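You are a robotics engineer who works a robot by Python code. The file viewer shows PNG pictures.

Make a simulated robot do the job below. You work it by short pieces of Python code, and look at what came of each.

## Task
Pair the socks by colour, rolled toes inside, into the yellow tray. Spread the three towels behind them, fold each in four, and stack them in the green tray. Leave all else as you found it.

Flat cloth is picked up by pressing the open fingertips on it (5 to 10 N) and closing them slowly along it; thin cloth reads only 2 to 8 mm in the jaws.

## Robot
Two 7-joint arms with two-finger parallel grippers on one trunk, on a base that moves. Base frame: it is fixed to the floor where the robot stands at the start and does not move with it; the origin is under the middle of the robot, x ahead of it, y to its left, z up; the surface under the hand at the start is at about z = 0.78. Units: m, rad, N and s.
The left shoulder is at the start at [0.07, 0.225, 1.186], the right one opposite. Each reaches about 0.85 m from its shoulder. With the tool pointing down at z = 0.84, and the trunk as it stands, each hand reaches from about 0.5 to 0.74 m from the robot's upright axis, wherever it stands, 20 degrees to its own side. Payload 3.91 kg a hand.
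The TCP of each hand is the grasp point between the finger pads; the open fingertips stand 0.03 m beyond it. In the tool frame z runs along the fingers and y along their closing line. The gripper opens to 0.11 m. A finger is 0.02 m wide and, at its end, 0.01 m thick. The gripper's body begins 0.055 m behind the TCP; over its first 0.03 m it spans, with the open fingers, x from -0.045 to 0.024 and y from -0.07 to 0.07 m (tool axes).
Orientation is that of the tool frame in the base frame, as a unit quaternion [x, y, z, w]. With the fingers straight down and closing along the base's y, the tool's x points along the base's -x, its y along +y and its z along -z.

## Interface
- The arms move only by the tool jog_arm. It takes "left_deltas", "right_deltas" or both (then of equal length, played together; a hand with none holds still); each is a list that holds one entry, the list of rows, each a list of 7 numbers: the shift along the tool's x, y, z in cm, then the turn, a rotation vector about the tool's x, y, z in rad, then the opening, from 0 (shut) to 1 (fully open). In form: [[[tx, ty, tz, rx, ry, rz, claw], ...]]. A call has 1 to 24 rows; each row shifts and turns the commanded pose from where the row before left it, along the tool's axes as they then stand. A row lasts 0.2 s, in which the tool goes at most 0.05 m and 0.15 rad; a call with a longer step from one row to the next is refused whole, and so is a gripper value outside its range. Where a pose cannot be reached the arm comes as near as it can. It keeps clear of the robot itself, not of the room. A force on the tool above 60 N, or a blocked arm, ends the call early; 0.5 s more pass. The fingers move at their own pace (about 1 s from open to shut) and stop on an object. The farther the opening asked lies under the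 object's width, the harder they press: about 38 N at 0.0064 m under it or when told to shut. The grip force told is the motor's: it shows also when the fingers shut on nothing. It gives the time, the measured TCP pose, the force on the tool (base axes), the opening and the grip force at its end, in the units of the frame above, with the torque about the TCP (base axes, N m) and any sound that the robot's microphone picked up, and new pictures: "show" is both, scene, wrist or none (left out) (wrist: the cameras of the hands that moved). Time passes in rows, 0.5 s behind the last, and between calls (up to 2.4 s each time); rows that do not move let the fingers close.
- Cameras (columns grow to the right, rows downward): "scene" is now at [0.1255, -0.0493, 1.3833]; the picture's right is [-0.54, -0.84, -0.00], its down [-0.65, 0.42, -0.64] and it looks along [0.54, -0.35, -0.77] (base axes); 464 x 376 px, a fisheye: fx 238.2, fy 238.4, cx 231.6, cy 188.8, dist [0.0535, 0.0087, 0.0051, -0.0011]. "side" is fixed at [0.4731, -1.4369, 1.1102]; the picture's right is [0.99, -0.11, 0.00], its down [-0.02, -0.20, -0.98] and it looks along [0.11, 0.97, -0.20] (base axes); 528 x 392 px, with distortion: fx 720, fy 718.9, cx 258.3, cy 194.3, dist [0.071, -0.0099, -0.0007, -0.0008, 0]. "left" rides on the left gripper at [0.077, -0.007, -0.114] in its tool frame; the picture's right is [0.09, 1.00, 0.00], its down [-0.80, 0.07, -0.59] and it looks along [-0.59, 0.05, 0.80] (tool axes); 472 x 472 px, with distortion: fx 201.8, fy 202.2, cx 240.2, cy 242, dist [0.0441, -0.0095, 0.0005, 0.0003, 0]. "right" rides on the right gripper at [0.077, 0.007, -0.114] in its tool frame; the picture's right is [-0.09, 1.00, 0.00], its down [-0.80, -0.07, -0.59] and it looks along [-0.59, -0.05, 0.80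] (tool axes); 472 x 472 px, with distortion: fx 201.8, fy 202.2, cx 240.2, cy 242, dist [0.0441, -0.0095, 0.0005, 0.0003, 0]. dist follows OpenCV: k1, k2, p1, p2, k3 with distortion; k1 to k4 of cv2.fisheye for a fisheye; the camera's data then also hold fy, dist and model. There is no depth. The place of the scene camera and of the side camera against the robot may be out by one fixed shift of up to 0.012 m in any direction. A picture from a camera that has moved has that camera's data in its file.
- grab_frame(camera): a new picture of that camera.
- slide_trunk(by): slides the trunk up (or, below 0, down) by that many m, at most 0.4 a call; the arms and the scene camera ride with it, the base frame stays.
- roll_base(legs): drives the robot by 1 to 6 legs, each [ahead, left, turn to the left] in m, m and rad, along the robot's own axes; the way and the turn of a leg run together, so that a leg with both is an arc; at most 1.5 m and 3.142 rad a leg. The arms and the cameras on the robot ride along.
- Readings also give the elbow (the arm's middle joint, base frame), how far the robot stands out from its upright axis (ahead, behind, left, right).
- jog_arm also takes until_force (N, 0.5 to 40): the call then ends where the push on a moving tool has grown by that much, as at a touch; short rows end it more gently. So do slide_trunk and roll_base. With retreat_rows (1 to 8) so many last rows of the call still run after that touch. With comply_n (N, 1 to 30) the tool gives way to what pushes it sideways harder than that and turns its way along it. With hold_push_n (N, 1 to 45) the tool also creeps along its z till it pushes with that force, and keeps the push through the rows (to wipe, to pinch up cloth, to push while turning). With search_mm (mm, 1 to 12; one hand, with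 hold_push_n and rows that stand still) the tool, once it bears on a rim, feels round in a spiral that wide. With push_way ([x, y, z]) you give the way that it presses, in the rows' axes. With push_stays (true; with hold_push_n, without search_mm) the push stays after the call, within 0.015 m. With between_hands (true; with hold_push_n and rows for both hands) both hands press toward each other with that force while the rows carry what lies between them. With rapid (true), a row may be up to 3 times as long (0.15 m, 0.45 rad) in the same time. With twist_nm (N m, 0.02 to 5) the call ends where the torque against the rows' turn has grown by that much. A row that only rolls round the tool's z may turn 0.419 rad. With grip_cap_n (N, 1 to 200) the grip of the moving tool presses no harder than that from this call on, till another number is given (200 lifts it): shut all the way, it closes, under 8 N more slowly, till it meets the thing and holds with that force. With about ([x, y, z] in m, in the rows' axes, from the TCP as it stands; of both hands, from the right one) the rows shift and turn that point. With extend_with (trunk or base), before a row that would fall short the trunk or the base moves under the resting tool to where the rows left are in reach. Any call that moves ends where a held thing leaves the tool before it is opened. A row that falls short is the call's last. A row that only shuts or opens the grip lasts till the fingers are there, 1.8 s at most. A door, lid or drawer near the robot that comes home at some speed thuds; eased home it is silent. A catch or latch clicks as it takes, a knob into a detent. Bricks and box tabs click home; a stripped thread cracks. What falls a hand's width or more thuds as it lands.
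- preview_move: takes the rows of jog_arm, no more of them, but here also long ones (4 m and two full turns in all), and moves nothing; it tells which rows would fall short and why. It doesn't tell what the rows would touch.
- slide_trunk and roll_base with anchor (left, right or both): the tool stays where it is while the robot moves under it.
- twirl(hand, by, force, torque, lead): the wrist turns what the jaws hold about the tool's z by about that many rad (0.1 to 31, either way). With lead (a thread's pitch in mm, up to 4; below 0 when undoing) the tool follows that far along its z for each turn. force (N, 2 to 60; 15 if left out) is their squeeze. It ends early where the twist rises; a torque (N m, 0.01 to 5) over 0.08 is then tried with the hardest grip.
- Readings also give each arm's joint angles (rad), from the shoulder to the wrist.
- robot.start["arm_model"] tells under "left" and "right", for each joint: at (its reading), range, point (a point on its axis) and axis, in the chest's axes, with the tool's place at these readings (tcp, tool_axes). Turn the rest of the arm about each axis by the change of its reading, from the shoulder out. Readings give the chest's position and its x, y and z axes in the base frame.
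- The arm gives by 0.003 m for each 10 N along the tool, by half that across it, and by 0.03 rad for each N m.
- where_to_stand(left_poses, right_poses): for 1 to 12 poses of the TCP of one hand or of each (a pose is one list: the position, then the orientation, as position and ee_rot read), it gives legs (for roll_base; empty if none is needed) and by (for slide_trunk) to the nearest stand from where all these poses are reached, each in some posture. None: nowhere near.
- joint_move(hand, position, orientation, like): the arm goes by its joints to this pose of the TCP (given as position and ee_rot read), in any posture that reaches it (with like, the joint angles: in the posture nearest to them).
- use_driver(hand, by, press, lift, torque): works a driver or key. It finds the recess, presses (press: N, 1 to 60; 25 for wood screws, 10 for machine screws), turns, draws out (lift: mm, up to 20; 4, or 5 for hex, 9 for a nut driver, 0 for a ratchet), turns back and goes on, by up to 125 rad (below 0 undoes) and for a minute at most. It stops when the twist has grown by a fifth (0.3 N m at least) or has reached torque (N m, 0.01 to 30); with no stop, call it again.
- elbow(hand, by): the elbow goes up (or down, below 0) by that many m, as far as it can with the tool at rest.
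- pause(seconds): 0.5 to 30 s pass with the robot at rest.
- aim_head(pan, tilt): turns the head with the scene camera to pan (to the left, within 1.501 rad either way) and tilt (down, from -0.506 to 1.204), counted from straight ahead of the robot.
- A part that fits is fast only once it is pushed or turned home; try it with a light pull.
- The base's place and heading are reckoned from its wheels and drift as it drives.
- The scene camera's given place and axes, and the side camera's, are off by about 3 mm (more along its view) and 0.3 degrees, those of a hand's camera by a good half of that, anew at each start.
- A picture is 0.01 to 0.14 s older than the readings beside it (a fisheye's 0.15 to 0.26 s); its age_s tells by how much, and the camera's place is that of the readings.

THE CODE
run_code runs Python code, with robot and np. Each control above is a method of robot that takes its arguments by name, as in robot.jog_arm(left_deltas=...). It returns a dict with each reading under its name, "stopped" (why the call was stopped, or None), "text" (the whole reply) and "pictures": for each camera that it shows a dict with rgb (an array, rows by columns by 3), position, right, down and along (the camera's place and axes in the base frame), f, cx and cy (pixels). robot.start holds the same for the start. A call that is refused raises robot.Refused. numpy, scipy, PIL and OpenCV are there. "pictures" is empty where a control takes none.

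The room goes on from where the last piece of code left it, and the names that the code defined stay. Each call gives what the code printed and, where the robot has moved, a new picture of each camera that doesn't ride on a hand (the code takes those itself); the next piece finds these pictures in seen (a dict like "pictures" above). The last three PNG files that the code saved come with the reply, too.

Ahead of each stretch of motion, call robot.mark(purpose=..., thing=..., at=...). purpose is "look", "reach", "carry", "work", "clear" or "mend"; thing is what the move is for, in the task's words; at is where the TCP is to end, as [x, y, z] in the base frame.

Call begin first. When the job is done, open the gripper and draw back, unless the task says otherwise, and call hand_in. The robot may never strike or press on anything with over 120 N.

Request:
begin()

```text
The code runs in /workdir/runs/start0.
t: 0.0
left_position: [0.4406, -0.055, 1.0476]
left_ee_rot: [0.0, 1.0, 0.0, -0.001]
left_contact_force: [0.0, 0.0, 0.0]
left_ft_torque: [0.0, 0.0, 0.0]
left_gripper_width: 0.11
left_gripper_force: 0.0
left_joint angles: [2.59, -0.143, -2.347, 1.702, -0.475, 0.888, -2.763]
left_elbow: [0.236, 0.168, 1.43]
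right_position: [0.3917, -0.4485, 0.9814]
right_ee_rot: [0.001, 1.0, 0.001, 0.0]
right_contact_force: [0.0, 0.0, 0.0]
right_ft_torque: [0.0, 0.0, 0.0]
right_gripper_width: 0.11
right_gripper_force: 0.1
right_joint angles: [-0.14, 2.087, -0.035, 1.932, -1.199, 0.405, 2.04]
right_elbow: [0.11, -0.486, 1.329]
trunk travel left (down, up): [-0.681, 0.259]
robot x, y, heading: [-0.0002, -0.0023, 0.003]
stands out: [0.49, 0.26, 0.28, 0.56]
chest position: [0.0039, -0.0028, 1.186]
chest axes: [[1.0, 0.0, -0.0033], [0.0, 1.0, 0.0023], [0.0033, -0.0023, 1.0]]
head pan, tilt: [-0.576, 0.874]
at 0 s; pictures: scene, side
```

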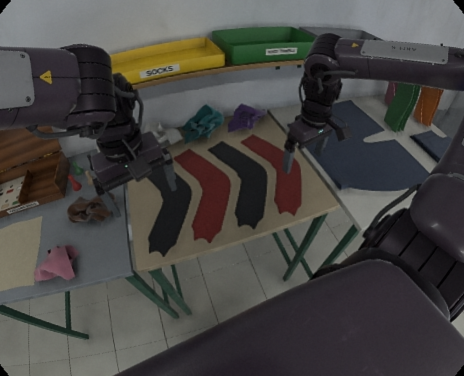

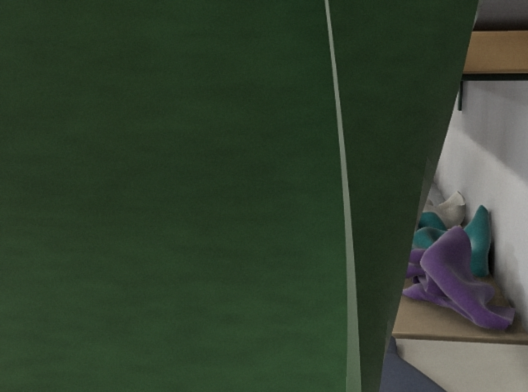

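```python
import os, json
from PIL import Image
print(os.getcwd(), os.listdir('.'))
s=robot.start
for k,v in s.items():
    if k=='pictures':
        for c,p in v.items():
            print(c,{kk:(vv if kk!='rgb' else vv.shape) for kk,vv in p.items()})
    else: print(k,v)
print([m for m in dir(robot) if not m.startswith('_')])
def save(p,name,sc=3,crop=None):
    im=Image.fromarray(p['rgb'] if isinstance(p,dict) else p)
    if crop: im=im.crop(crop)
    im=im.resize((int(im.width*sc),int(im.height*sc)),Image.LANCZOS); im.save(name)
save(s['pictures']['scene'],'a.png')
l=robot.grab_frame(camera='left'); r=robot.grab_frame(camera='right')
print(l.keys())
save(l['pictures']['left'],'b.png',2);save(r['pictures']['right'],'c.png',2)
```

```text
/workdir/runs/start0 ['now.json', '.link', '.new', '.mark', '.shown', 'printed.txt', 'pics']
stopped None
text t: 0.0
left_position: [0.4406, -0.055, 1.0476]
left_ee_rot: [0.0, 1.0, 0.0, -0.001]
left_contact_force: [0.0, 0.0, 0.0]
left_ft_torque: [0.0, 0.0, 0.0]
left_gripper_width: 0.11
left_gripper_force: 0.0
left_joint angles: [2.59, -0.143, -2.347, 1.702, -0.475, 0.888, -2.763]
left_elbow: [0.236, 0.168, 1.43]
right_position: [0.3917, -0.4485, 0.9814]
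right_ee_rot: [0.001, 1.0, 0.001, 0.0]
right_contact_force: [0.0, 0.0, 0.0]
right_ft_torque: [0.0, 0.0, 0.0]
right_gripper_width: 0.11
right_gripper_force: 0.1
right_joint angles: [-0.14, 2.087, -0.035, 1.932, -1.199, 0.405, 2.04]
right_elbow: [0.11, -0.486, 1.329]
trunk travel left (down, up): [-0.681, 0.259]
robot x, y, heading: [-0.0002, -0.0023, 0.003]
stands out: [0.49, 0.26, 0.28, 0.56]
chest position: [0.0039, -0.0028, 1.186]
chest axes: [[1.0, 0.0, -0.0033], [0.0, 1.0, 0.0023], [0.0033, -0.0023, 1.0]]
head pan, tilt: [-0.576, 0.874]
t 0.0
left_position [0.4406, -0.055, 1.0476]
left_ee_rot [0.0, 1.0, 0.0, -0.001]
left_contact_force [0.0, 0.0, 0.0]
left_ft_torque [0.0, 0.0, 0.0]
left_gripper_width 0.11
left_gripper_force 0.0
left_joint angles [2.59, -0.143, -2.347, 1.702, -0.475, 0.888, -2.763]
left_elbow [0.236, 0.168, 1.43]
right_position [0.3917, -0.4485, 0.9814]
right_ee_rot [0.001, 1.0, 0.001, 0.0]
right_contact_force [0.0, 0.0, 0.0]
right_ft_torque [0.0, 0.0, 0.0]
right_gripper_width 0.11
right_gripper_force 0.1
right_joint angles [-0.14, 2.087, -0.035, 1.932, -1.199, 0.405, 2.04]
right_elbow [0.11, -0.486, 1.329]
trunk travel left (down, up) [-0.681, 0.259]
robot x, y, heading [-0.0002, -0.0023, 0.003]
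stands out [0.49, 0.26, 0.28, 0.56]
chest position [0.0039, -0.0028, 1.186]
chest axes [[1.0, 0.0, -0.0033], [0.0, 1.0, 0.0023], [0.0033, -0.0023, 1.0]]
head pan, tilt [-0.576, 0.874]
scene {'position': array([ 0.1255, -0.0493,  1.3833]), 'right': array([-5.448e-01, -8.386e-01, -1.000e-04]), 'down': array([-0.6453,  0.4194, -0.6385]), 'along': array([ 0.5355, -0.3478, -0.7696]), 'f': 238.2, 'cx': 231.6, 'cy': 188.8, 'fy': 238.4, 'dist': array([ 0.0535,  0.0087,  0.0051, -0.0011]), 'model': 'fisheye', 'age_s': 0.208, 'rgb': (376, 464, 3)}
right {'position': array([ 0.3142, -0.4428,  1.0965]), 'right': array([0.0885, 0.9961, 0.0014]), 'down': array([ 0.8009, -0.072 ,  0.5945]), 'along': array([ 0.5923, -0.0516, -0.804 ]), 'f': 201.8, 'cx': 240.2, 'cy': 242.0, 'fy': 202.2, 'dist': array([ 0.0441, -0.0095,  0.0005,  0.0003,  0.    ]), 'model': 'radial', 'age_s': 0.026, 'rgb': (472, 472, 3)}
left {'position': array([ 0.3629, -0.0623,  1.162 ]), 'right': array([-0.0886,  0.996 ,  0.0012]), 'down': array([0.8015, 0.0705, 0.5938]), 'along': array([ 0.5914,  0.0536, -0.8047]), 'f': 201.8, 'cx': 240.2, 'cy': 242.0, 'fy': 202.2, 'dist': array([ 0.0441, -0.0095,  0.0005,  0.0003,  0.    ]), 'model': 'radial', 'age_s': 0.042, 'rgb': (472, 472, 3)}
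side {'position': array([ 0.4731, -1.4369,  1.1102]), 'right': array([ 0.9936, -0.1131,  0.    ]), 'down': array([-0.0232, -0.2037, -0.9788]), 'along': array([ 0.1107,  0.9725, -0.205 ]), 'f': 720.0, 'cx': 258.3, 'cy': 194.3, 'fy': 718.9, 'dist': array([ 0.071 , -0.0099, -0.0007, -0.0008,  0.    ]), 'model': 'radial', 'age_s': 0.065, 'rgb': (392, 528, 3)}
arm_model {'left': {'at': [2.59094, -0.14259, -2.34747, 1.701, -0.47508, 0.88837, -2.76216], 'range': [[-1.15192, 2.96706], [-0.40143, 2.56563], [-2.56563, 2.56563], [0.03491, 2.51327], [-1.46608, 1.46608], [-2.00713, 2.00713], [-3.00197, 3.00197]], 'point': [[0.0661, 0.1578, 0.0], [0.0661, 0.2278, -0.0001], [0.1124, 0.2151, 0.076], [0.2315, 0.1716, 0.2446], [0.3783, -0.0277, 0.1018], [0.4326, -0.0494, 0.0548], [0.4329, -0.0496, -0.0002]], 'axis': [[0.0, -1.0, 0.0023], [-0.8539, 0.0012, 0.5205], [-0.5152, 0.1401, -0.8455], [0.6608, 0.6932, -0.2878], [-0.5817, 0.2307, -0.78], [0.3707, 0.9287, -0.0017], [-0.0051, 0.0039, 1.0]], 'slides': [False, False, False, False, False, False, False], 'tcp': [0.4336, -0.0502, -0.1352], 'tool_axes': [[-1.0, 0.0003, -0.0051], [0.0003, 1.0, -0.0039], [0.0051, -0.0039, -1.0]]}, 'right': {'at': [-0.13963, 2.08672, -0.03543, 1.93295, -1.19869, 0.40544, 2.04029], 'range': [[-1.15192, 2.96706], [-0.40143, 2.56563], [-2.56563, 2.56563], [0.03491, 2.51327], [-1.46608, 1.46608], [-2.00713, 2.00713], [-3.00197, 3.00197]], 'point': [[0.0661, -0.1522, 0.0008], [0.0661, -0.2222, 0.0009], [0.0721, -0.3004, 0.0451], [0.1059, -0.4832, 0.1448], [0.3701, -0.4166, 0.059], [0.3839, -0.4433, -0.0098], [0.3843, -0.4435, -0.0648]], 'axis': [[0.0, -1.0, 0.0023], [-0.9907, 0.0003, 0.136], [0.0671, -0.8687, 0.4907], [0.1532, 0.495, 0.8553], [0.412, -0.8187, 0.4], [0.8924, 0.4511, 0.0042], [0.0065, -0.0036, -1.0]],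 'slides': [False, False, False, False, False, False, False], 'tcp': [0.3852, -0.444, -0.1998], 'tool_axes': [[-1.0, 0.0015, -0.0065], [0.0015, 1.0, -0.0036], [0.0065, -0.0036, -1.0]]}}
['Refused', 'start']
dict_keys(['stopped', 'text', 'taken', 'pictures'])
at 0 s; pictures: a.png, b.png, c.png
```

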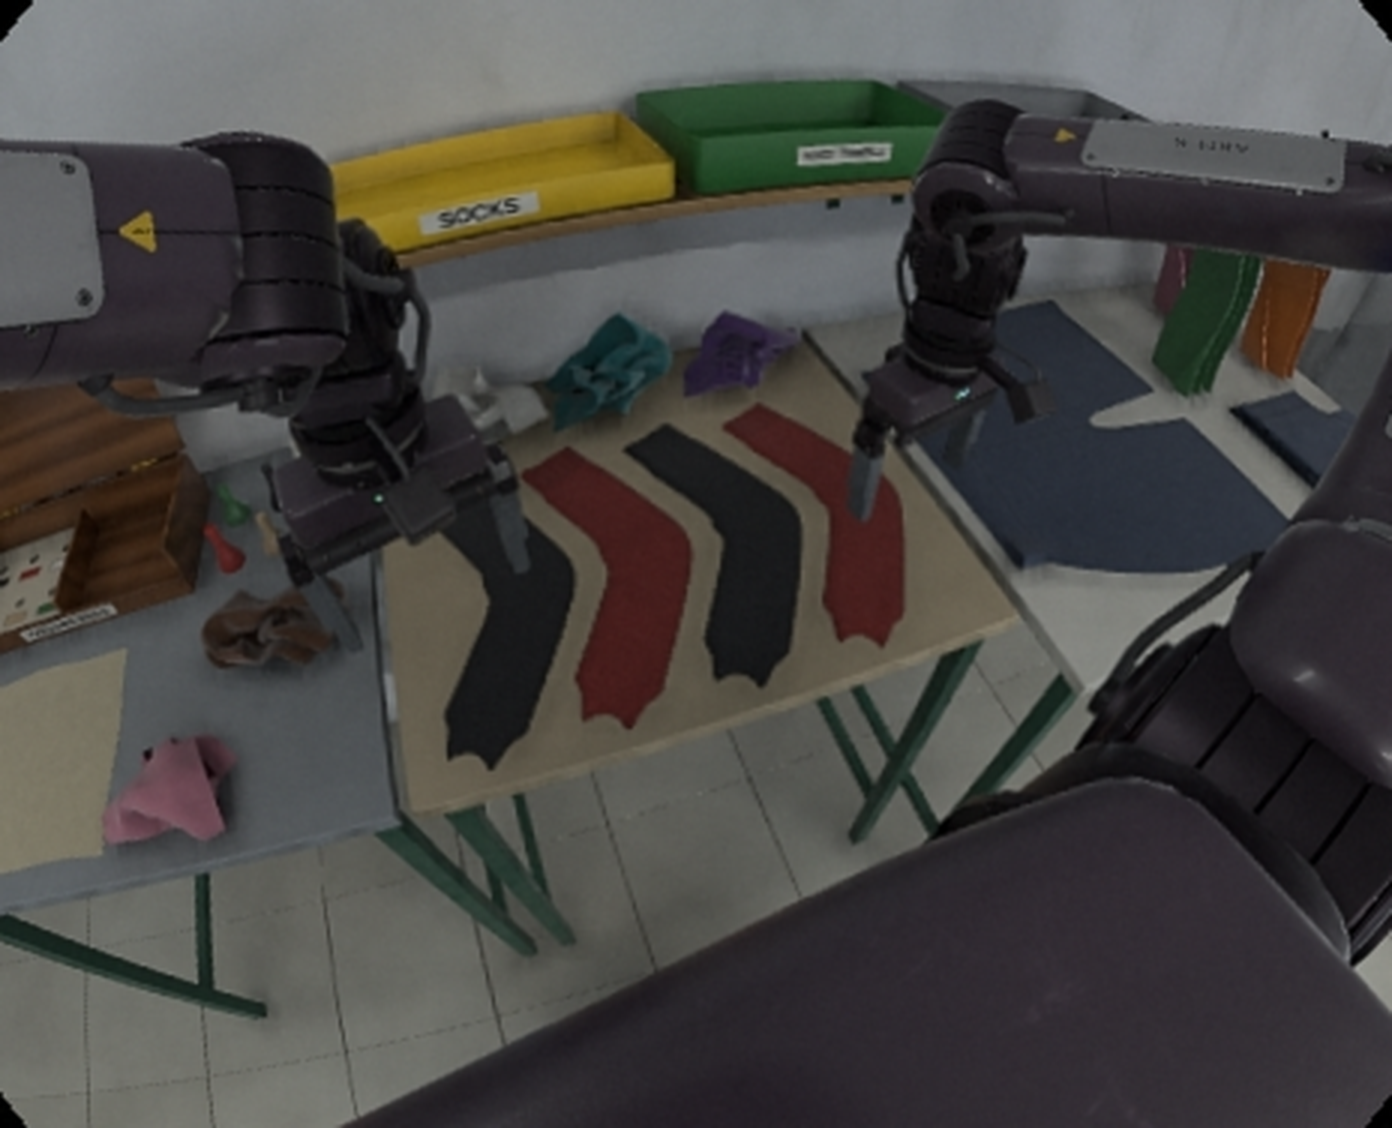

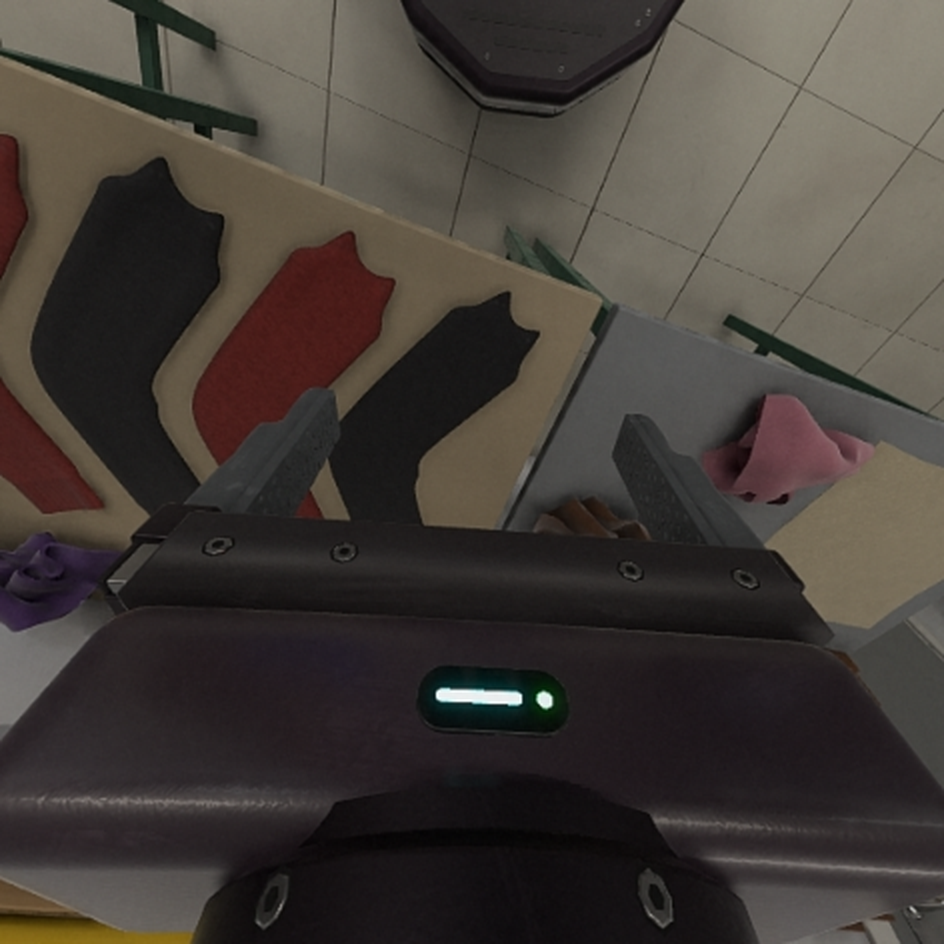

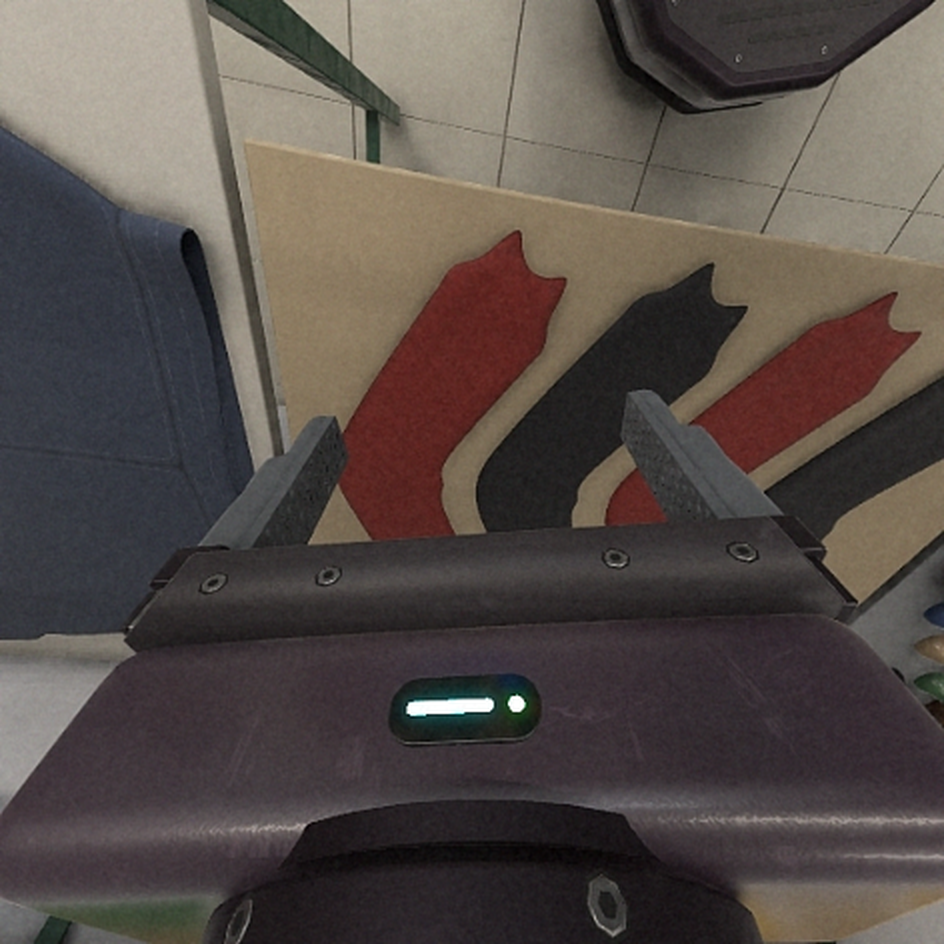

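```python
import cv2
from scipy.spatial.transform import Rotation as Rot
from PIL import ImageDraw
def proj(p,P):
    P=np.asarray(P,float); sh=P.shape[:-1]; P=P.reshape(-1,3)-p['position']
    X=P@p['right'];Y=P@p['down'];Z=P@p['along']
    d=np.asarray(p['dist'])
    if p['model']=='fisheye':
        r=np.hypot(X,Y); th=np.arctan2(r,Z)
        td=th*(1+d[0]*th**2+d[1]*th**4+d[2]*th**6+d[3]*th**8)
        s=td/np.maximum(r,1e-9); x=X*s;y=Y*s
        bad=th>1.5
    else:
        Zs=np.maximum(Z,1e-6); a=X/Zs;b=Y/Zs;r2=a*a+b*b
        k=1+d[0]*r2+d[1]*r2**2+d[4]*r2**3
        x=a*k+2*d[2]*a*b+d[3]*(r2+2*a*a); y=b*k+d[2]*(r2+2*b*b)+2*d[3]*a*b
        bad=(Z<=1e-6)|(r2>3.2)
    uv=np.stack([x*p['f']+p['cx'],y*p['fy']+p['cy']],-1); uv[bad]=-1e4
    return uv.reshape(sh+(2,))
def ray(p,uv):
    uv=np.asarray(uv,float).reshape(-1,1,2)
    K=np.array([[p['f'],0,p['cx']],[0,p['fy'],p['cy']],[0,0,1]])
    if p['model']=='fisheye': n=cv2.fisheye.undistortPoints(uv,K,np.asarray(p['dist'],float))
    else: n=cv2.undistortPointsIter(uv,K,np.asarray(p['dist'],float),None,None,(3,50,1e-9))
    n=n.reshape(-1,2)
    D=n[:,:1]*p['right']+n[:,1:]*p['down']+p['along']
    return D/np.linalg.norm(D,axis=1,keepdims=True)
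def onz(p,uv,z):
    D=ray(p,uv); t=(z-p['position'][2])/D[:,2]
    return p['position']+D*t[:,None]
def tri(*obs):
    A=np.zeros((3,3));b=np.zeros(3);L=[]
    for p,uv in obs:
        d=ray(p,uv)[0];M=np.eye(3)-np.outer(d,d);A+=M;b+=M@p['position'];L.append((M,p['position']))
    X=np.linalg.solve(A,b)
    return X,[float(np.linalg.norm(M@(X-o))) for M,o in L]
def topdown(p,z,xr,yr,res=0.001,grid=0.05,gain=1.0,T=None):
    # picture: up=+x, left=+y
    xs=np.arange(xr[1],xr[0],-res); ys=np.arange(yr[1],yr[0],-res)
    Xg,Yg=np.meshgrid(xs,ys,indexing='ij')
    P=np.stack([Xg,Yg,np.full_like(Xg,z)],-1)
    if T is not None: P=T(P)
    uv=proj(p,P).astype(np.float32)
    im=cv2.remap(p['rgb'],uv[...,0],uv[...,1],cv2.INTER_CUBIC)
    im=np.clip(im.astype(float)*gain,0,255).astype(np.uint8)
    im=Image.fromarray(im); 
    if grid:
        dr=ImageDraw.Draw(im,'RGBA')
        for x in np.arange(np.ceil(xr[0]/grid)*grid,xr[1],grid):
            v=(xr[1]-x)/res; dr.line([(0,v),(im.width,v)],fill=(255,255,255,60)); dr.text((2,v-11),'%.2f'%x,fill=(255,255,0,255))
        for y in np.arange(np.ceil(yr[0]/grid)*grid,yr[1],grid):
            u=(yr[1]-y)/res; dr.line([(u,0),(u,im.height)],fill=(255,255,255,60)); dr.text((u+2,2),'%.2f'%y,fill=(0,255,255,255))
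    return im
S0=s['pictures']['scene'];L0=l['pictures']['left'];R0=r['pictures']['right'];SD0=s['pictures']['side']
topdown(S0,0.78,(0.1,1.1),(-0.9,0.4),gain=1.5).save('a.png')
topdown(L0,0.78,(0.1,1.1),(-0.9,0.4),gain=1.3).save('b.png')
topdown(R0,0.78,(0.1,1.1),(-0.9,0.4),gain=1.2).save('c.png')
```

```text
at 0 s; pictures: a.png, b.png, c.png
```

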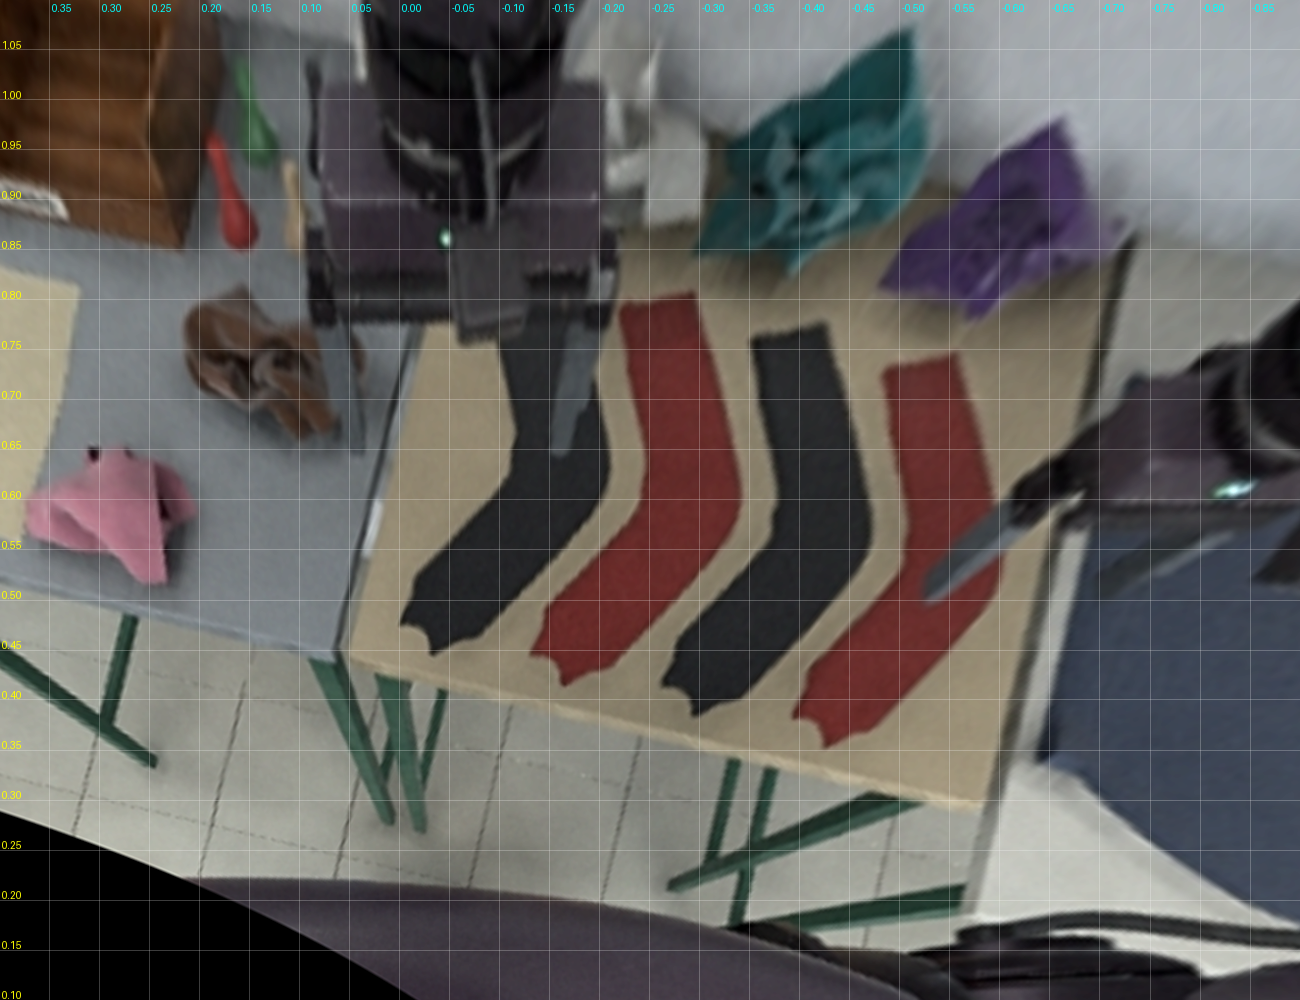

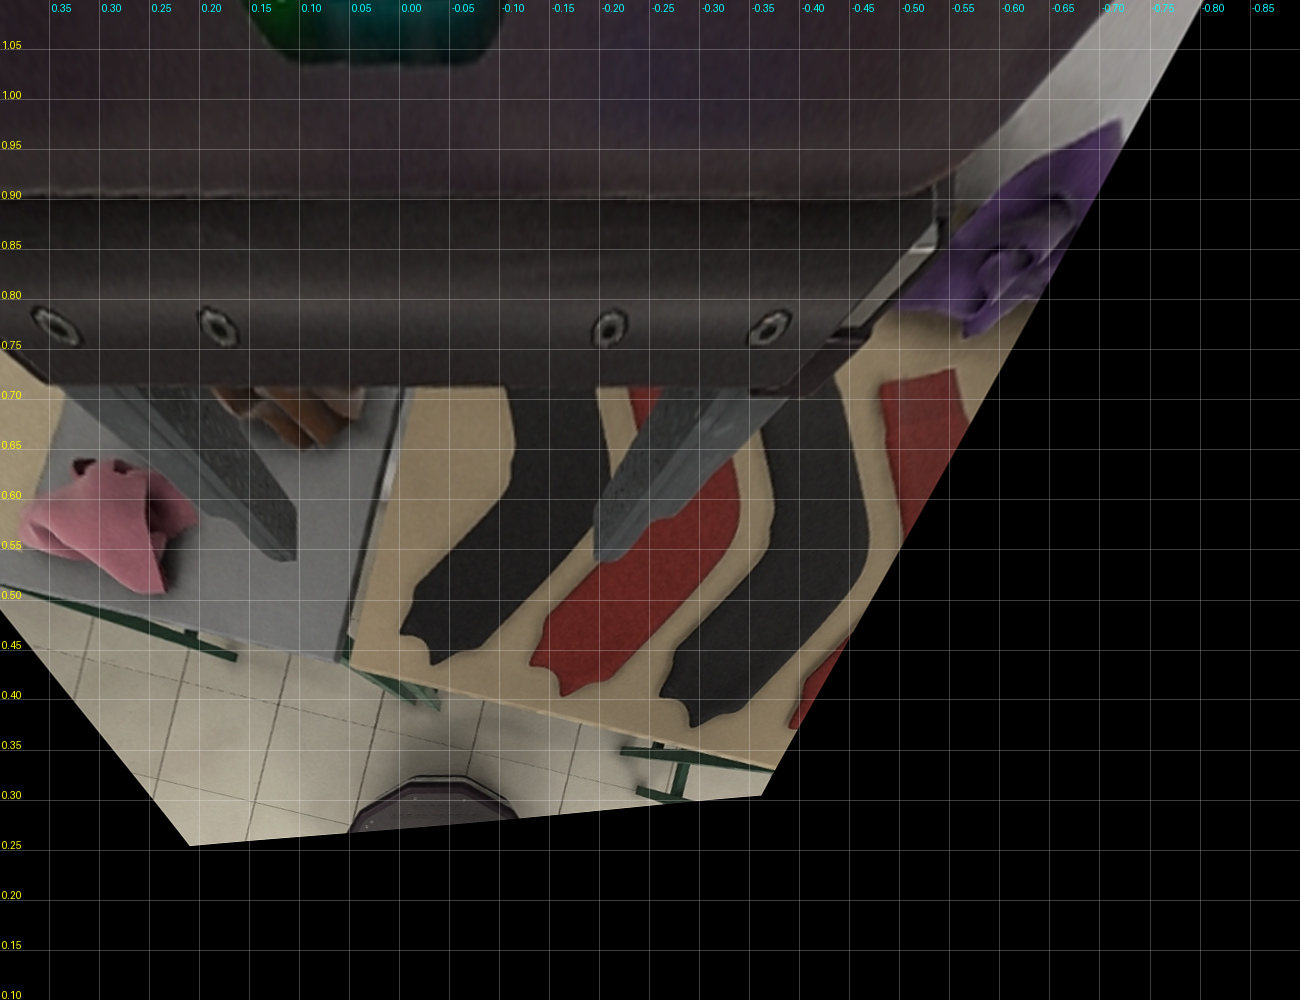

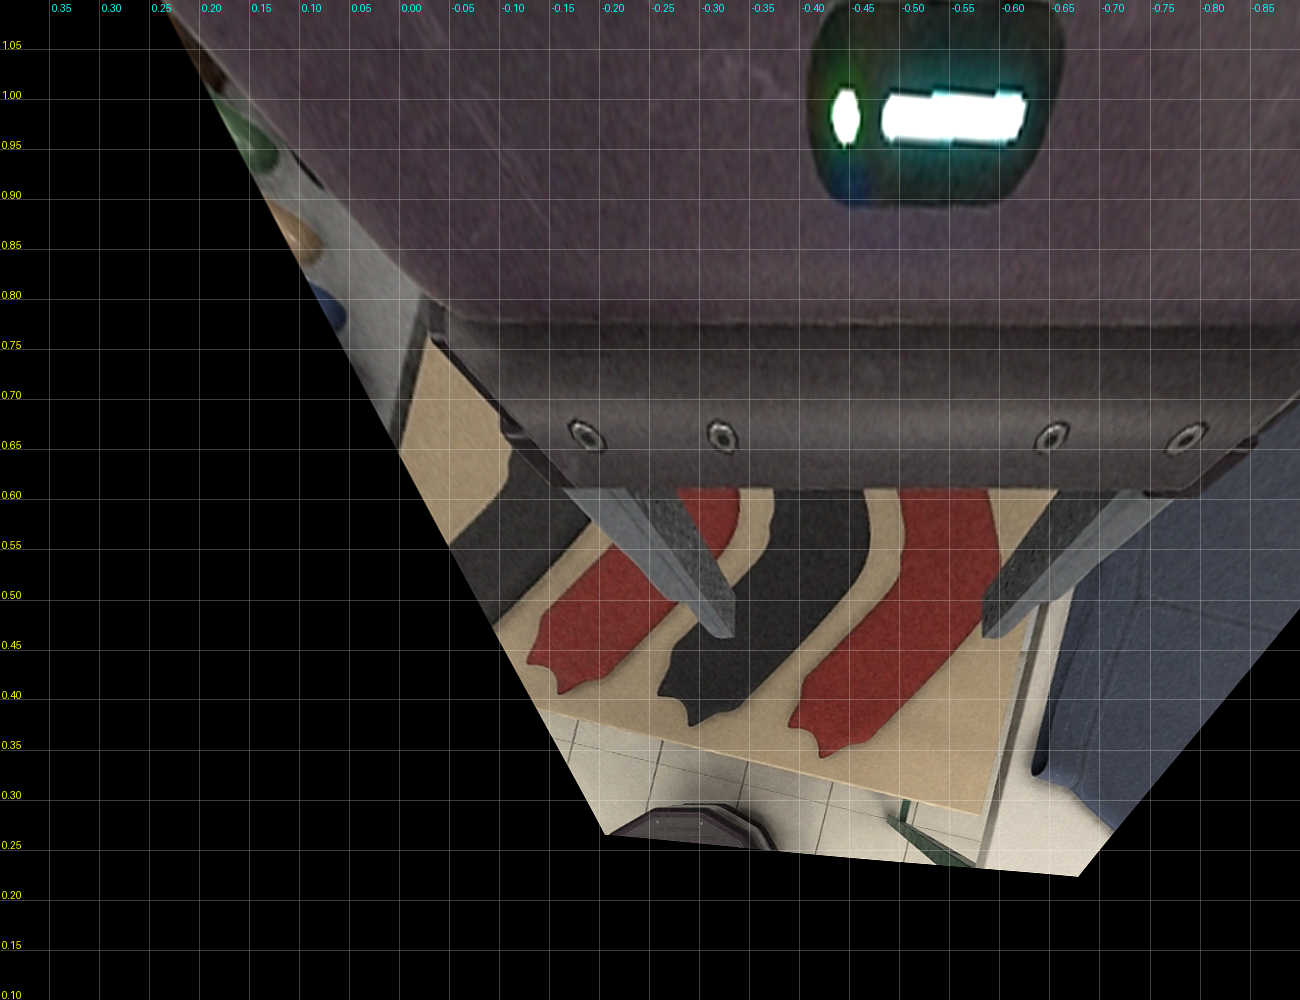

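```python
# table height by matching the two hand cameras on toe tips
for z in (0.77,0.775,0.78,0.785,0.79):
    a=np.asarray(topdown(L0,z,(0.36,0.5),(-0.33,-0.12),grid=0).convert('L')).astype(np.float32)
    b=np.asarray(topdown(R0,z,(0.36,0.5),(-0.33,-0.12),grid=0).convert('L')).astype(np.float32)
    c=np.asarray(topdown(S0,z,(0.36,0.5),(-0.33,-0.12),grid=0).convert('L')).astype(np.float32)
    def sh(a,b):
        m=cv2.matchTemplate(a,b[20:-20,20:-20],cv2.TM_CCOEFF_NORMED); i=np.unravel_index(m.argmax(),m.shape); return (i[0]-20,i[1]-20,round(float(m.max()),2))
    print(z,sh(a,b),sh(a,c),sh(b,c))
th=np.radians(-13.2)
U=np.array([np.cos(th),np.sin(th),0]);V=np.array([-np.sin(th),np.cos(th),0]);Z=np.array([0,0,1.])
RT=np.stack([U,V,Z],1)
def W(P): return np.asarray(P,float)@RT.T
def Tt(P): return np.asarray(P,float)@RT
# table corners
print(Tt(onz(R0,[[246/2,141/2]],0.78)),Tt(onz(L0,[[603/2,297/2]],0.78)),Tt(onz(S0,[[805/3,335/3],[410/3,812/3],[1020/3,620/3]],0.78)))
for z in (1.05,1.08,1.1,1.12):
    print(z,Tt(onz(S0,[[400/3,258/3],[600/3,213/3],[910/3,182/3]],z)).round(3), Tt(onz(SD0,[[470,32],[464,75]],z)).round(3))
print(Tt(ray(SD0,[[470,32],[464,75],[460,110],[395,335],[528,340]])),Tt(SD0['position']))
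save(SD0,'a.png',4,(380,0,528,392))
save(S0,'b.png',6,(100,10,330,150))
save(L0,'c.png',6,(0,200,120,330))
```

```text
0.77 (np.int64(4), np.int64(13), 0.98) (np.int64(14), np.int64(0), 0.97) (np.int64(10), np.int64(-11), 0.92)
0.775 (np.int64(3), np.int64(7), 0.98) (np.int64(13), np.int64(-1), 0.97) (np.int64(9), np.int64(-7), 0.93)
0.78 (np.int64(2), np.int64(2), 0.97) (np.int64(11), np.int64(-2), 0.97) (np.int64(8), np.int64(-2), 0.93)
0.785 (np.int64(1), np.int64(-4), 0.96) (np.int64(9), np.int64(-3), 0.97) (np.int64(7), np.int64(3), 0.94)
0.79 (np.int64(0), np.int64(-9), 0.93) (np.int64(7), np.int64(-3), 0.97) (np.int64(7), np.int64(7), 0.93)
[[ 0.41042135 -0.49749321  0.78      ]] [[0.4101922  0.14902263 0.78      ]] [[ 0.99120124 -0.51301113  0.78      ]
 [ 0.41955733  0.15272448  0.78      ]
 [ 0.41216195 -0.49784672  0.78      ]]
1.05 [[ 0.926  0.045  1.05 ]
 [ 0.938 -0.191  1.05 ]
 [ 0.93  -0.616  1.05 ]] [[ 0.051 -5.859  1.05 ]
 [ 1.013  0.136  1.05 ]]
1.08 [[ 0.855  0.039  1.08 ]
 [ 0.865 -0.175  1.08 ]
 [ 0.858 -0.562  1.08 ]] [[ 0.419 -3.582  1.08 ]
 [ 0.901 -0.575  1.08 ]]
1.1 [[ 0.807  0.036  1.1  ]
 [ 0.817 -0.165  1.1  ]
 [ 0.811 -0.526  1.1  ]] [[ 0.664 -2.065  1.1  ]
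 [ 0.827 -1.049  1.1  ]]
1.12 [[ 0.76   0.032  1.12 ]
 [ 0.769 -0.155  1.12 ]
 [ 0.763 -0.491  1.12 ]] [[ 0.909 -0.547  1.12 ]
 [ 0.752 -1.523  1.12 ]]
[[ 0.15938813  0.98713028  0.013009  ]
 [ 0.15538593  0.98697598 -0.04163688]
 [ 0.15271625  0.98442456 -0.08709786]
 [ 0.07539533  0.92112044 -0.38190663]
 [ 0.23819159  0.89807031 -0.36977626]] [ 0.78871754 -1.29090273  1.1102    ]
at 0 s; pictures: a.png, b.png, c.png
```

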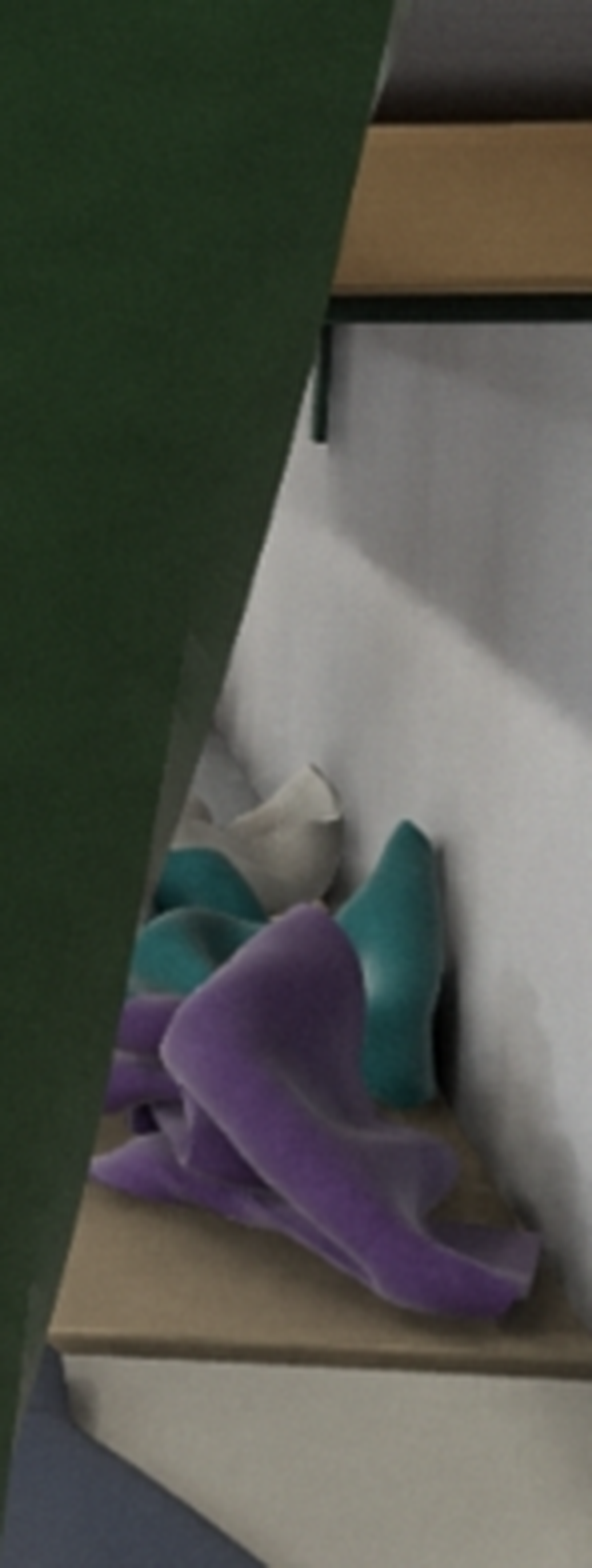

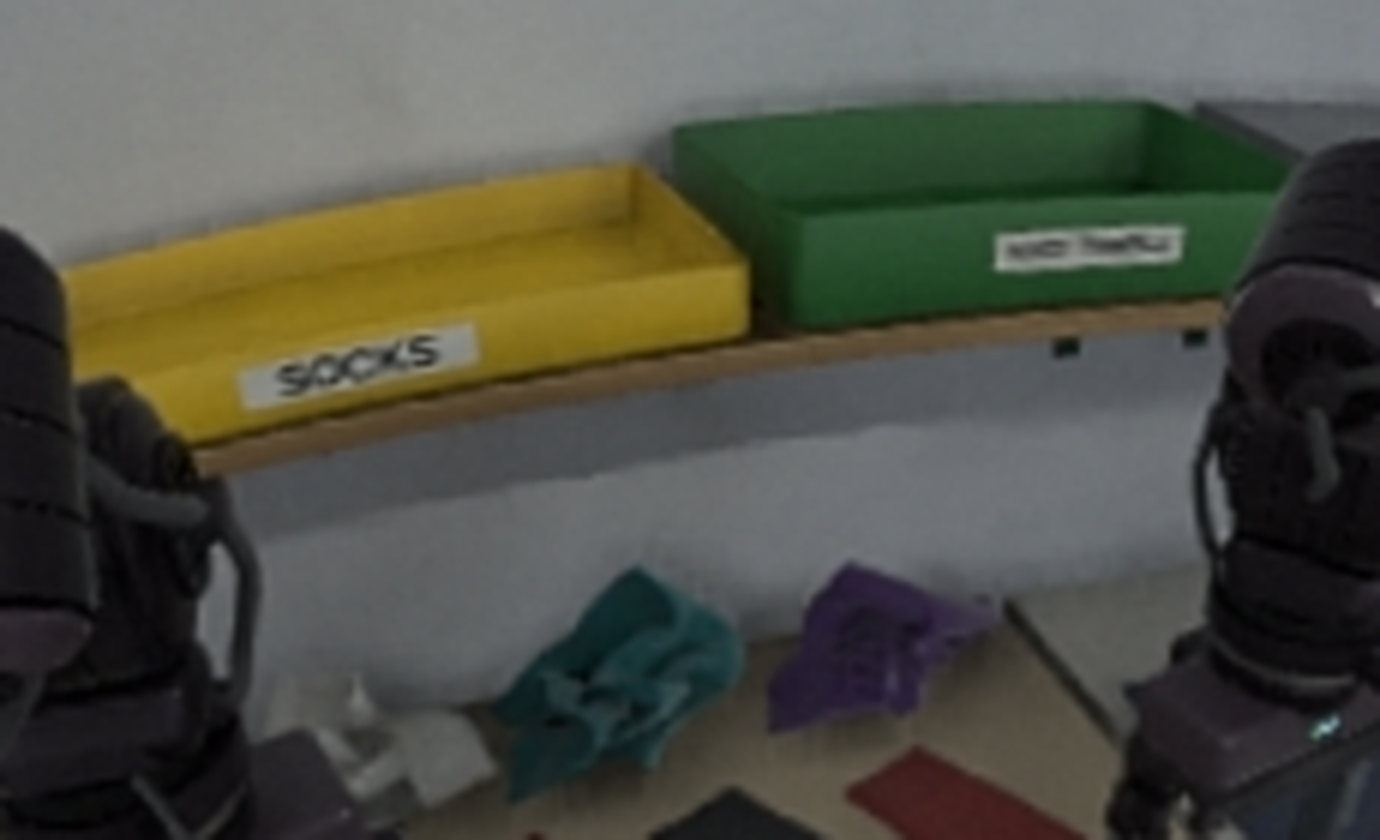

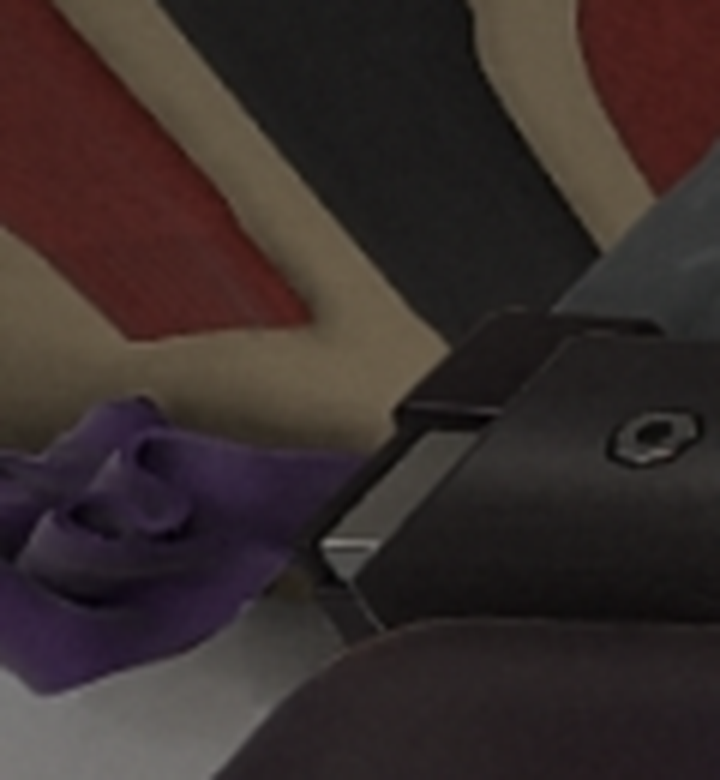

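```python
def td(p,z=0.782,ur=(0.36,1.04),vr=(-0.56,0.2),res=0.0007,gain=1.4,grid=0.05):
    return topdown(p,z,ur,vr,res=res,gain=gain,grid=grid,T=W)
def fixS(p,off):
    q=dict(p); q['position']=np.array(p['position'])+off; return q
SOFF=np.array([-0.009,0.0,0.0])
td(fixS(S0,SOFF),gain=1.6).save('a.png')
AM=s['arm_model']
def fk(h,q,pts=False):
    m=AM[h];R=np.eye(3);t=np.zeros(3);P=[];A=[]
    for i in range(7):
        p=np.array(m['point'][i]);a=np.array(m['axis'][i]);a=a/np.linalg.norm(a)
        P.append(R@p+t);A.append(R@a)
        Ri=Rot.from_rotvec(a*(q[i]-m['at'][i])).as_matrix()
        t=R@(p-Ri@p)+t;R=R@Ri
    tcp=R@np.array(m['tcp'])+t;Rt=R@np.array(m['tool_axes']).T
    return (tcp,Rt,np.array(P),np.array(A)) if pts else (tcp,Rt)
def ik(h,p,R,q0,it=100):
    rg=np.array(AM[h]['range']);q=np.array(q0,float)
    for k in range(it):
        t,Rt,P,A=fk(h,q,True)
        e=np.r_[p-t,0.25*Rot.from_matrix(R@Rt.T).as_rotvec()]
        if np.linalg.norm(e)<3e-4: break
        J=np.vstack([np.cross(A,t-P).T,0.25*A.T])
        act=np.ones(7)
        for _ in range(3):
            Ja=J*act;dq=Ja.T@np.linalg.solve(Ja@Ja.T+1e-4*np.eye(6),e)
            b=((q<=rg[:,0]+0.031)&(dq<0))|((q>=rg[:,1]-0.031)&(dq>0))
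            if not b.any(): break
            act[b]=0
        dq*=min(1,0.3/(np.abs(dq).max()+1e-9));q=np.clip(q+dq,rg[:,0]+0.03,rg[:,1]-0.03)
    return q,np.linalg.norm(e)
def Rdown(yaw=0,pitch=0,roll=0):
    # yaw about z (deg); pitch>0: fingers point forward; roll>0: fingers point left
    return (Rot.from_euler('z',yaw,degrees=True)*Rot.from_euler('y',-pitch,degrees=True)*Rot.from_euler('x',roll,degrees=True)).as_matrix()@np.diag([-1.,1,-1])
for h in ('left','right'):
    t,Rt,P,A=fk(h,np.zeros(7),True);print(h,t.round(3));print(P.round(3));print(A.round(2));print(Rt.round(2))
rng=np.random.default_rng(0)
def reach(h,p,R,n=6):
    rg=np.array(AM[h]['range']);best=None
    for k in range(n):
        q0=AM[h]['at'] if k==0 else rng.uniform(rg[:,0],rg[:,1])
        q,e=ik(h,p,R,q0,60)
        if e<2e-3: return q
    return None
for dz in (0,-0.1,0.1):
  for pitch in (-20,0,20,40):
    print(dz,pitch,''.join('#' if reach('right',np.array([x,-0.05,0.81-1.186-dz]),Rdown(0,pitch)) is not None else '.' for x in np.arange(0.25,0.95,0.05)))
```

```text
left [ 0.069  0.226 -0.85 ]
[[ 0.066  0.158  0.   ]
 [ 0.066  0.228 -0.   ]
 [ 0.066  0.228 -0.09 ]
 [ 0.087  0.227 -0.3  ]
 [ 0.068  0.226 -0.585]
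 [ 0.068  0.226 -0.66 ]
 [ 0.068  0.226 -0.715]]
[[ 0. -1.  0.]
 [ 1.  0.  0.]
 [-0.  0.  1.]
 [-0. -1.  0.]
 [ 1. -0.  0.]
 [-0. -1.  0.]
 [-0.  0.  1.]]
[[-1.  0.  0.]
 [ 0.  1. -0.]
 [-0. -0. -1.]]
right [ 0.069 -0.224 -0.849]
[[ 0.066 -0.152  0.001]
 [ 0.066 -0.222  0.001]
 [ 0.066 -0.222 -0.089]
 [ 0.087 -0.223 -0.299]
 [ 0.068 -0.224 -0.584]
 [ 0.068 -0.224 -0.659]
 [ 0.068 -0.224 -0.714]]
[[ 0. -1.  0.]
 [-1. -0. -0.]
 [ 0. -0. -1.]
 [-0. -1.  0.]
 [-1.  0. -0.]
 [-0. -1.  0.]
 [ 0. -0. -1.]]
[[-1.  0.  0.]
 [ 0.  1. -0.]
 [-0. -0. -1.]]
0 -20 .#..#.........
0 0 #########.....
0 20 ##########....
0 40 ###########...
-0.1 -20 #...##.#......
-0.1 0 #..#.#.###....
-0.1 20 ..#####.#.#...
-0.1 40 .###########..
0.1 -20 ####.##.......
0.1 0 ########......
0.1 20 .########.....
0.1 40 ##########....
at 0 s; pictures: a.png
```

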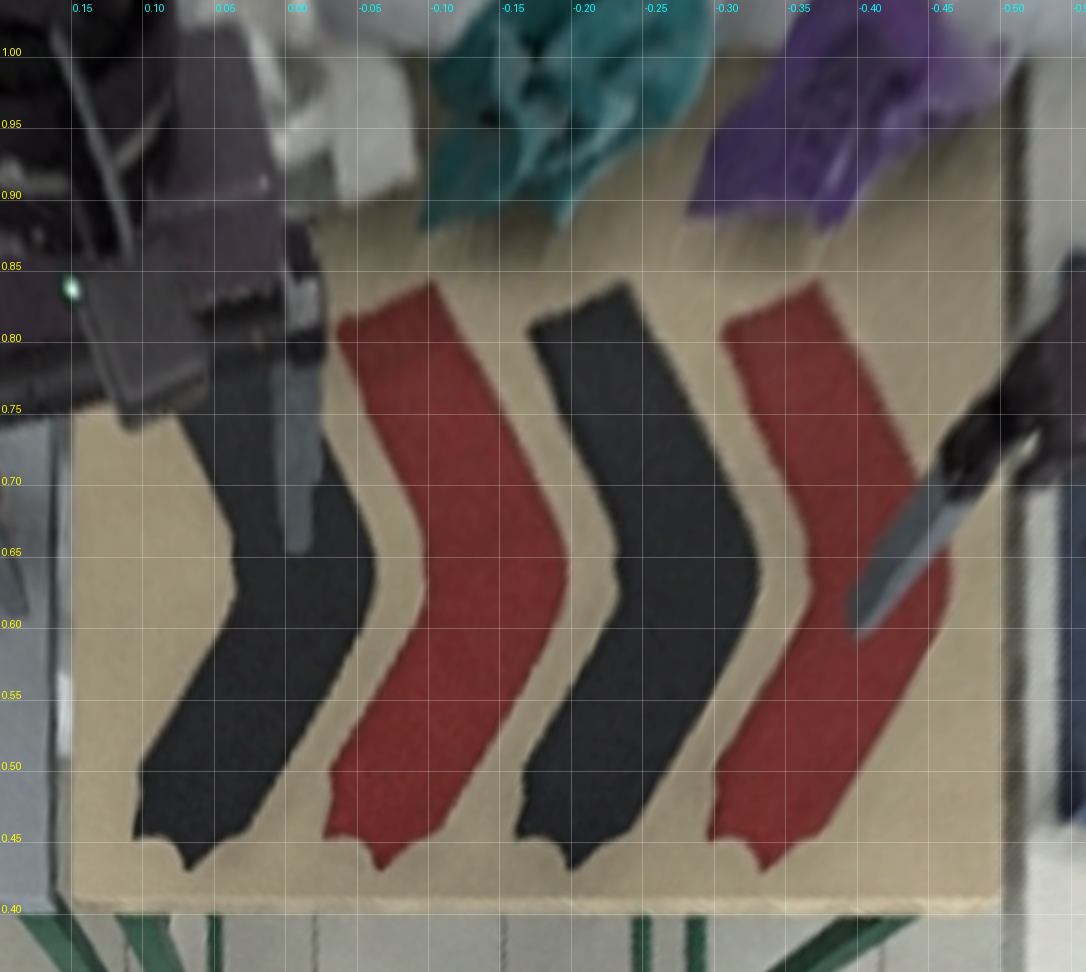

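```python
print('feet',Tt(onz(L0,np.array([[255,128],[215,42],[507,228],[537,242],[727,318]])/2,0.0)).round(3))
print('feetS',Tt(onz(S0,np.array([[570,942],[532,950],[262,1015],[855,838]])/3,0.0)).round(3))
print('feetR',Tt(onz(R0,np.array([[398,118]])/2,0.0)).round(3))
print('base',tri((L0,np.array([487,57])/2),(R0,np.array([738,59])/2)),tri((L0,np.array([561,69])/2),(R0,np.array([824,49])/2)))
print(onz(L0,np.array([[480,110],[555,113],[420,50],[660,40]])/2,0.05).round(3))
def quat(R): return Rot.from_matrix(R).as_quat()
def pose(p,yaw=0,pitch=0,roll=0): return list(map(float,np.r_[W(p),quat(RT@Rdown(yaw,pitch,roll))]))
r1=robot.where_to_stand(left_poses=[pose([0.80,0.055,0.806],25,30),pose([0.80,-0.21,0.806],25,30)],right_poses=[pose([0.47,0.07,0.81],0,0),pose([0.47,-0.2,0.81],0,0)])
print(r1)
r1=robot.where_to_stand(right_poses=[pose([0.80,-0.345,0.806],25,30),pose([0.80,-0.08,0.806],25,30)],left_poses=[pose([0.47,-0.33,0.81],0,0),pose([0.47,-0.06,0.81],0,0)])
print(r1)
print(robot.preview_move(right_deltas=[[[-5,0,0,0,0,0.3,1],[-5,0,0,0,0,0,1]]]))
```

```text
feet [[ 0.44  -0.457  0.   ]
 [ 0.335 -0.527  0.   ]
 [ 0.433  0.113  0.   ]
 [ 0.437  0.193  0.   ]
 [ 0.443  0.751  0.   ]]
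feetS [[ 0.437  0.119  0.   ]
 [ 0.443  0.192  0.   ]
 [ 0.442  0.754  0.   ]
 [ 0.443 -0.47   0.   ]]
feetR [[ 0.337 -0.534  0.   ]]
base (array([ 0.21663709, -0.06425156,  0.25451659]), [0.0005872168828787316, 0.0005872168828787182]) (array([0.21927754, 0.05186628, 0.25562664]), [0.0002846921934046262, 0.0002846921934046937])
[[ 0.255 -0.071  0.05 ]
 [ 0.247  0.079  0.05 ]
 [ 0.185 -0.19   0.05 ]
 [ 0.135  0.252  0.05 ]]
{'stopped': None, 'text': 'legs: None\nby: None', 'legs': None, 'by': None, 'pictures': {}}
{'stopped': None, 'text': 'legs: [[0.15, -0.3, 0.0]]\nby: 0.0', 'legs': [[0.15, -0.3, 0.0]], 'by': 0.0, 'pictures': {}}
{'stopped': None, 'text': 'every row is in reach', 'every row is in reach': '', 'pictures': {}}
at 0 s; pictures: scene, side
```

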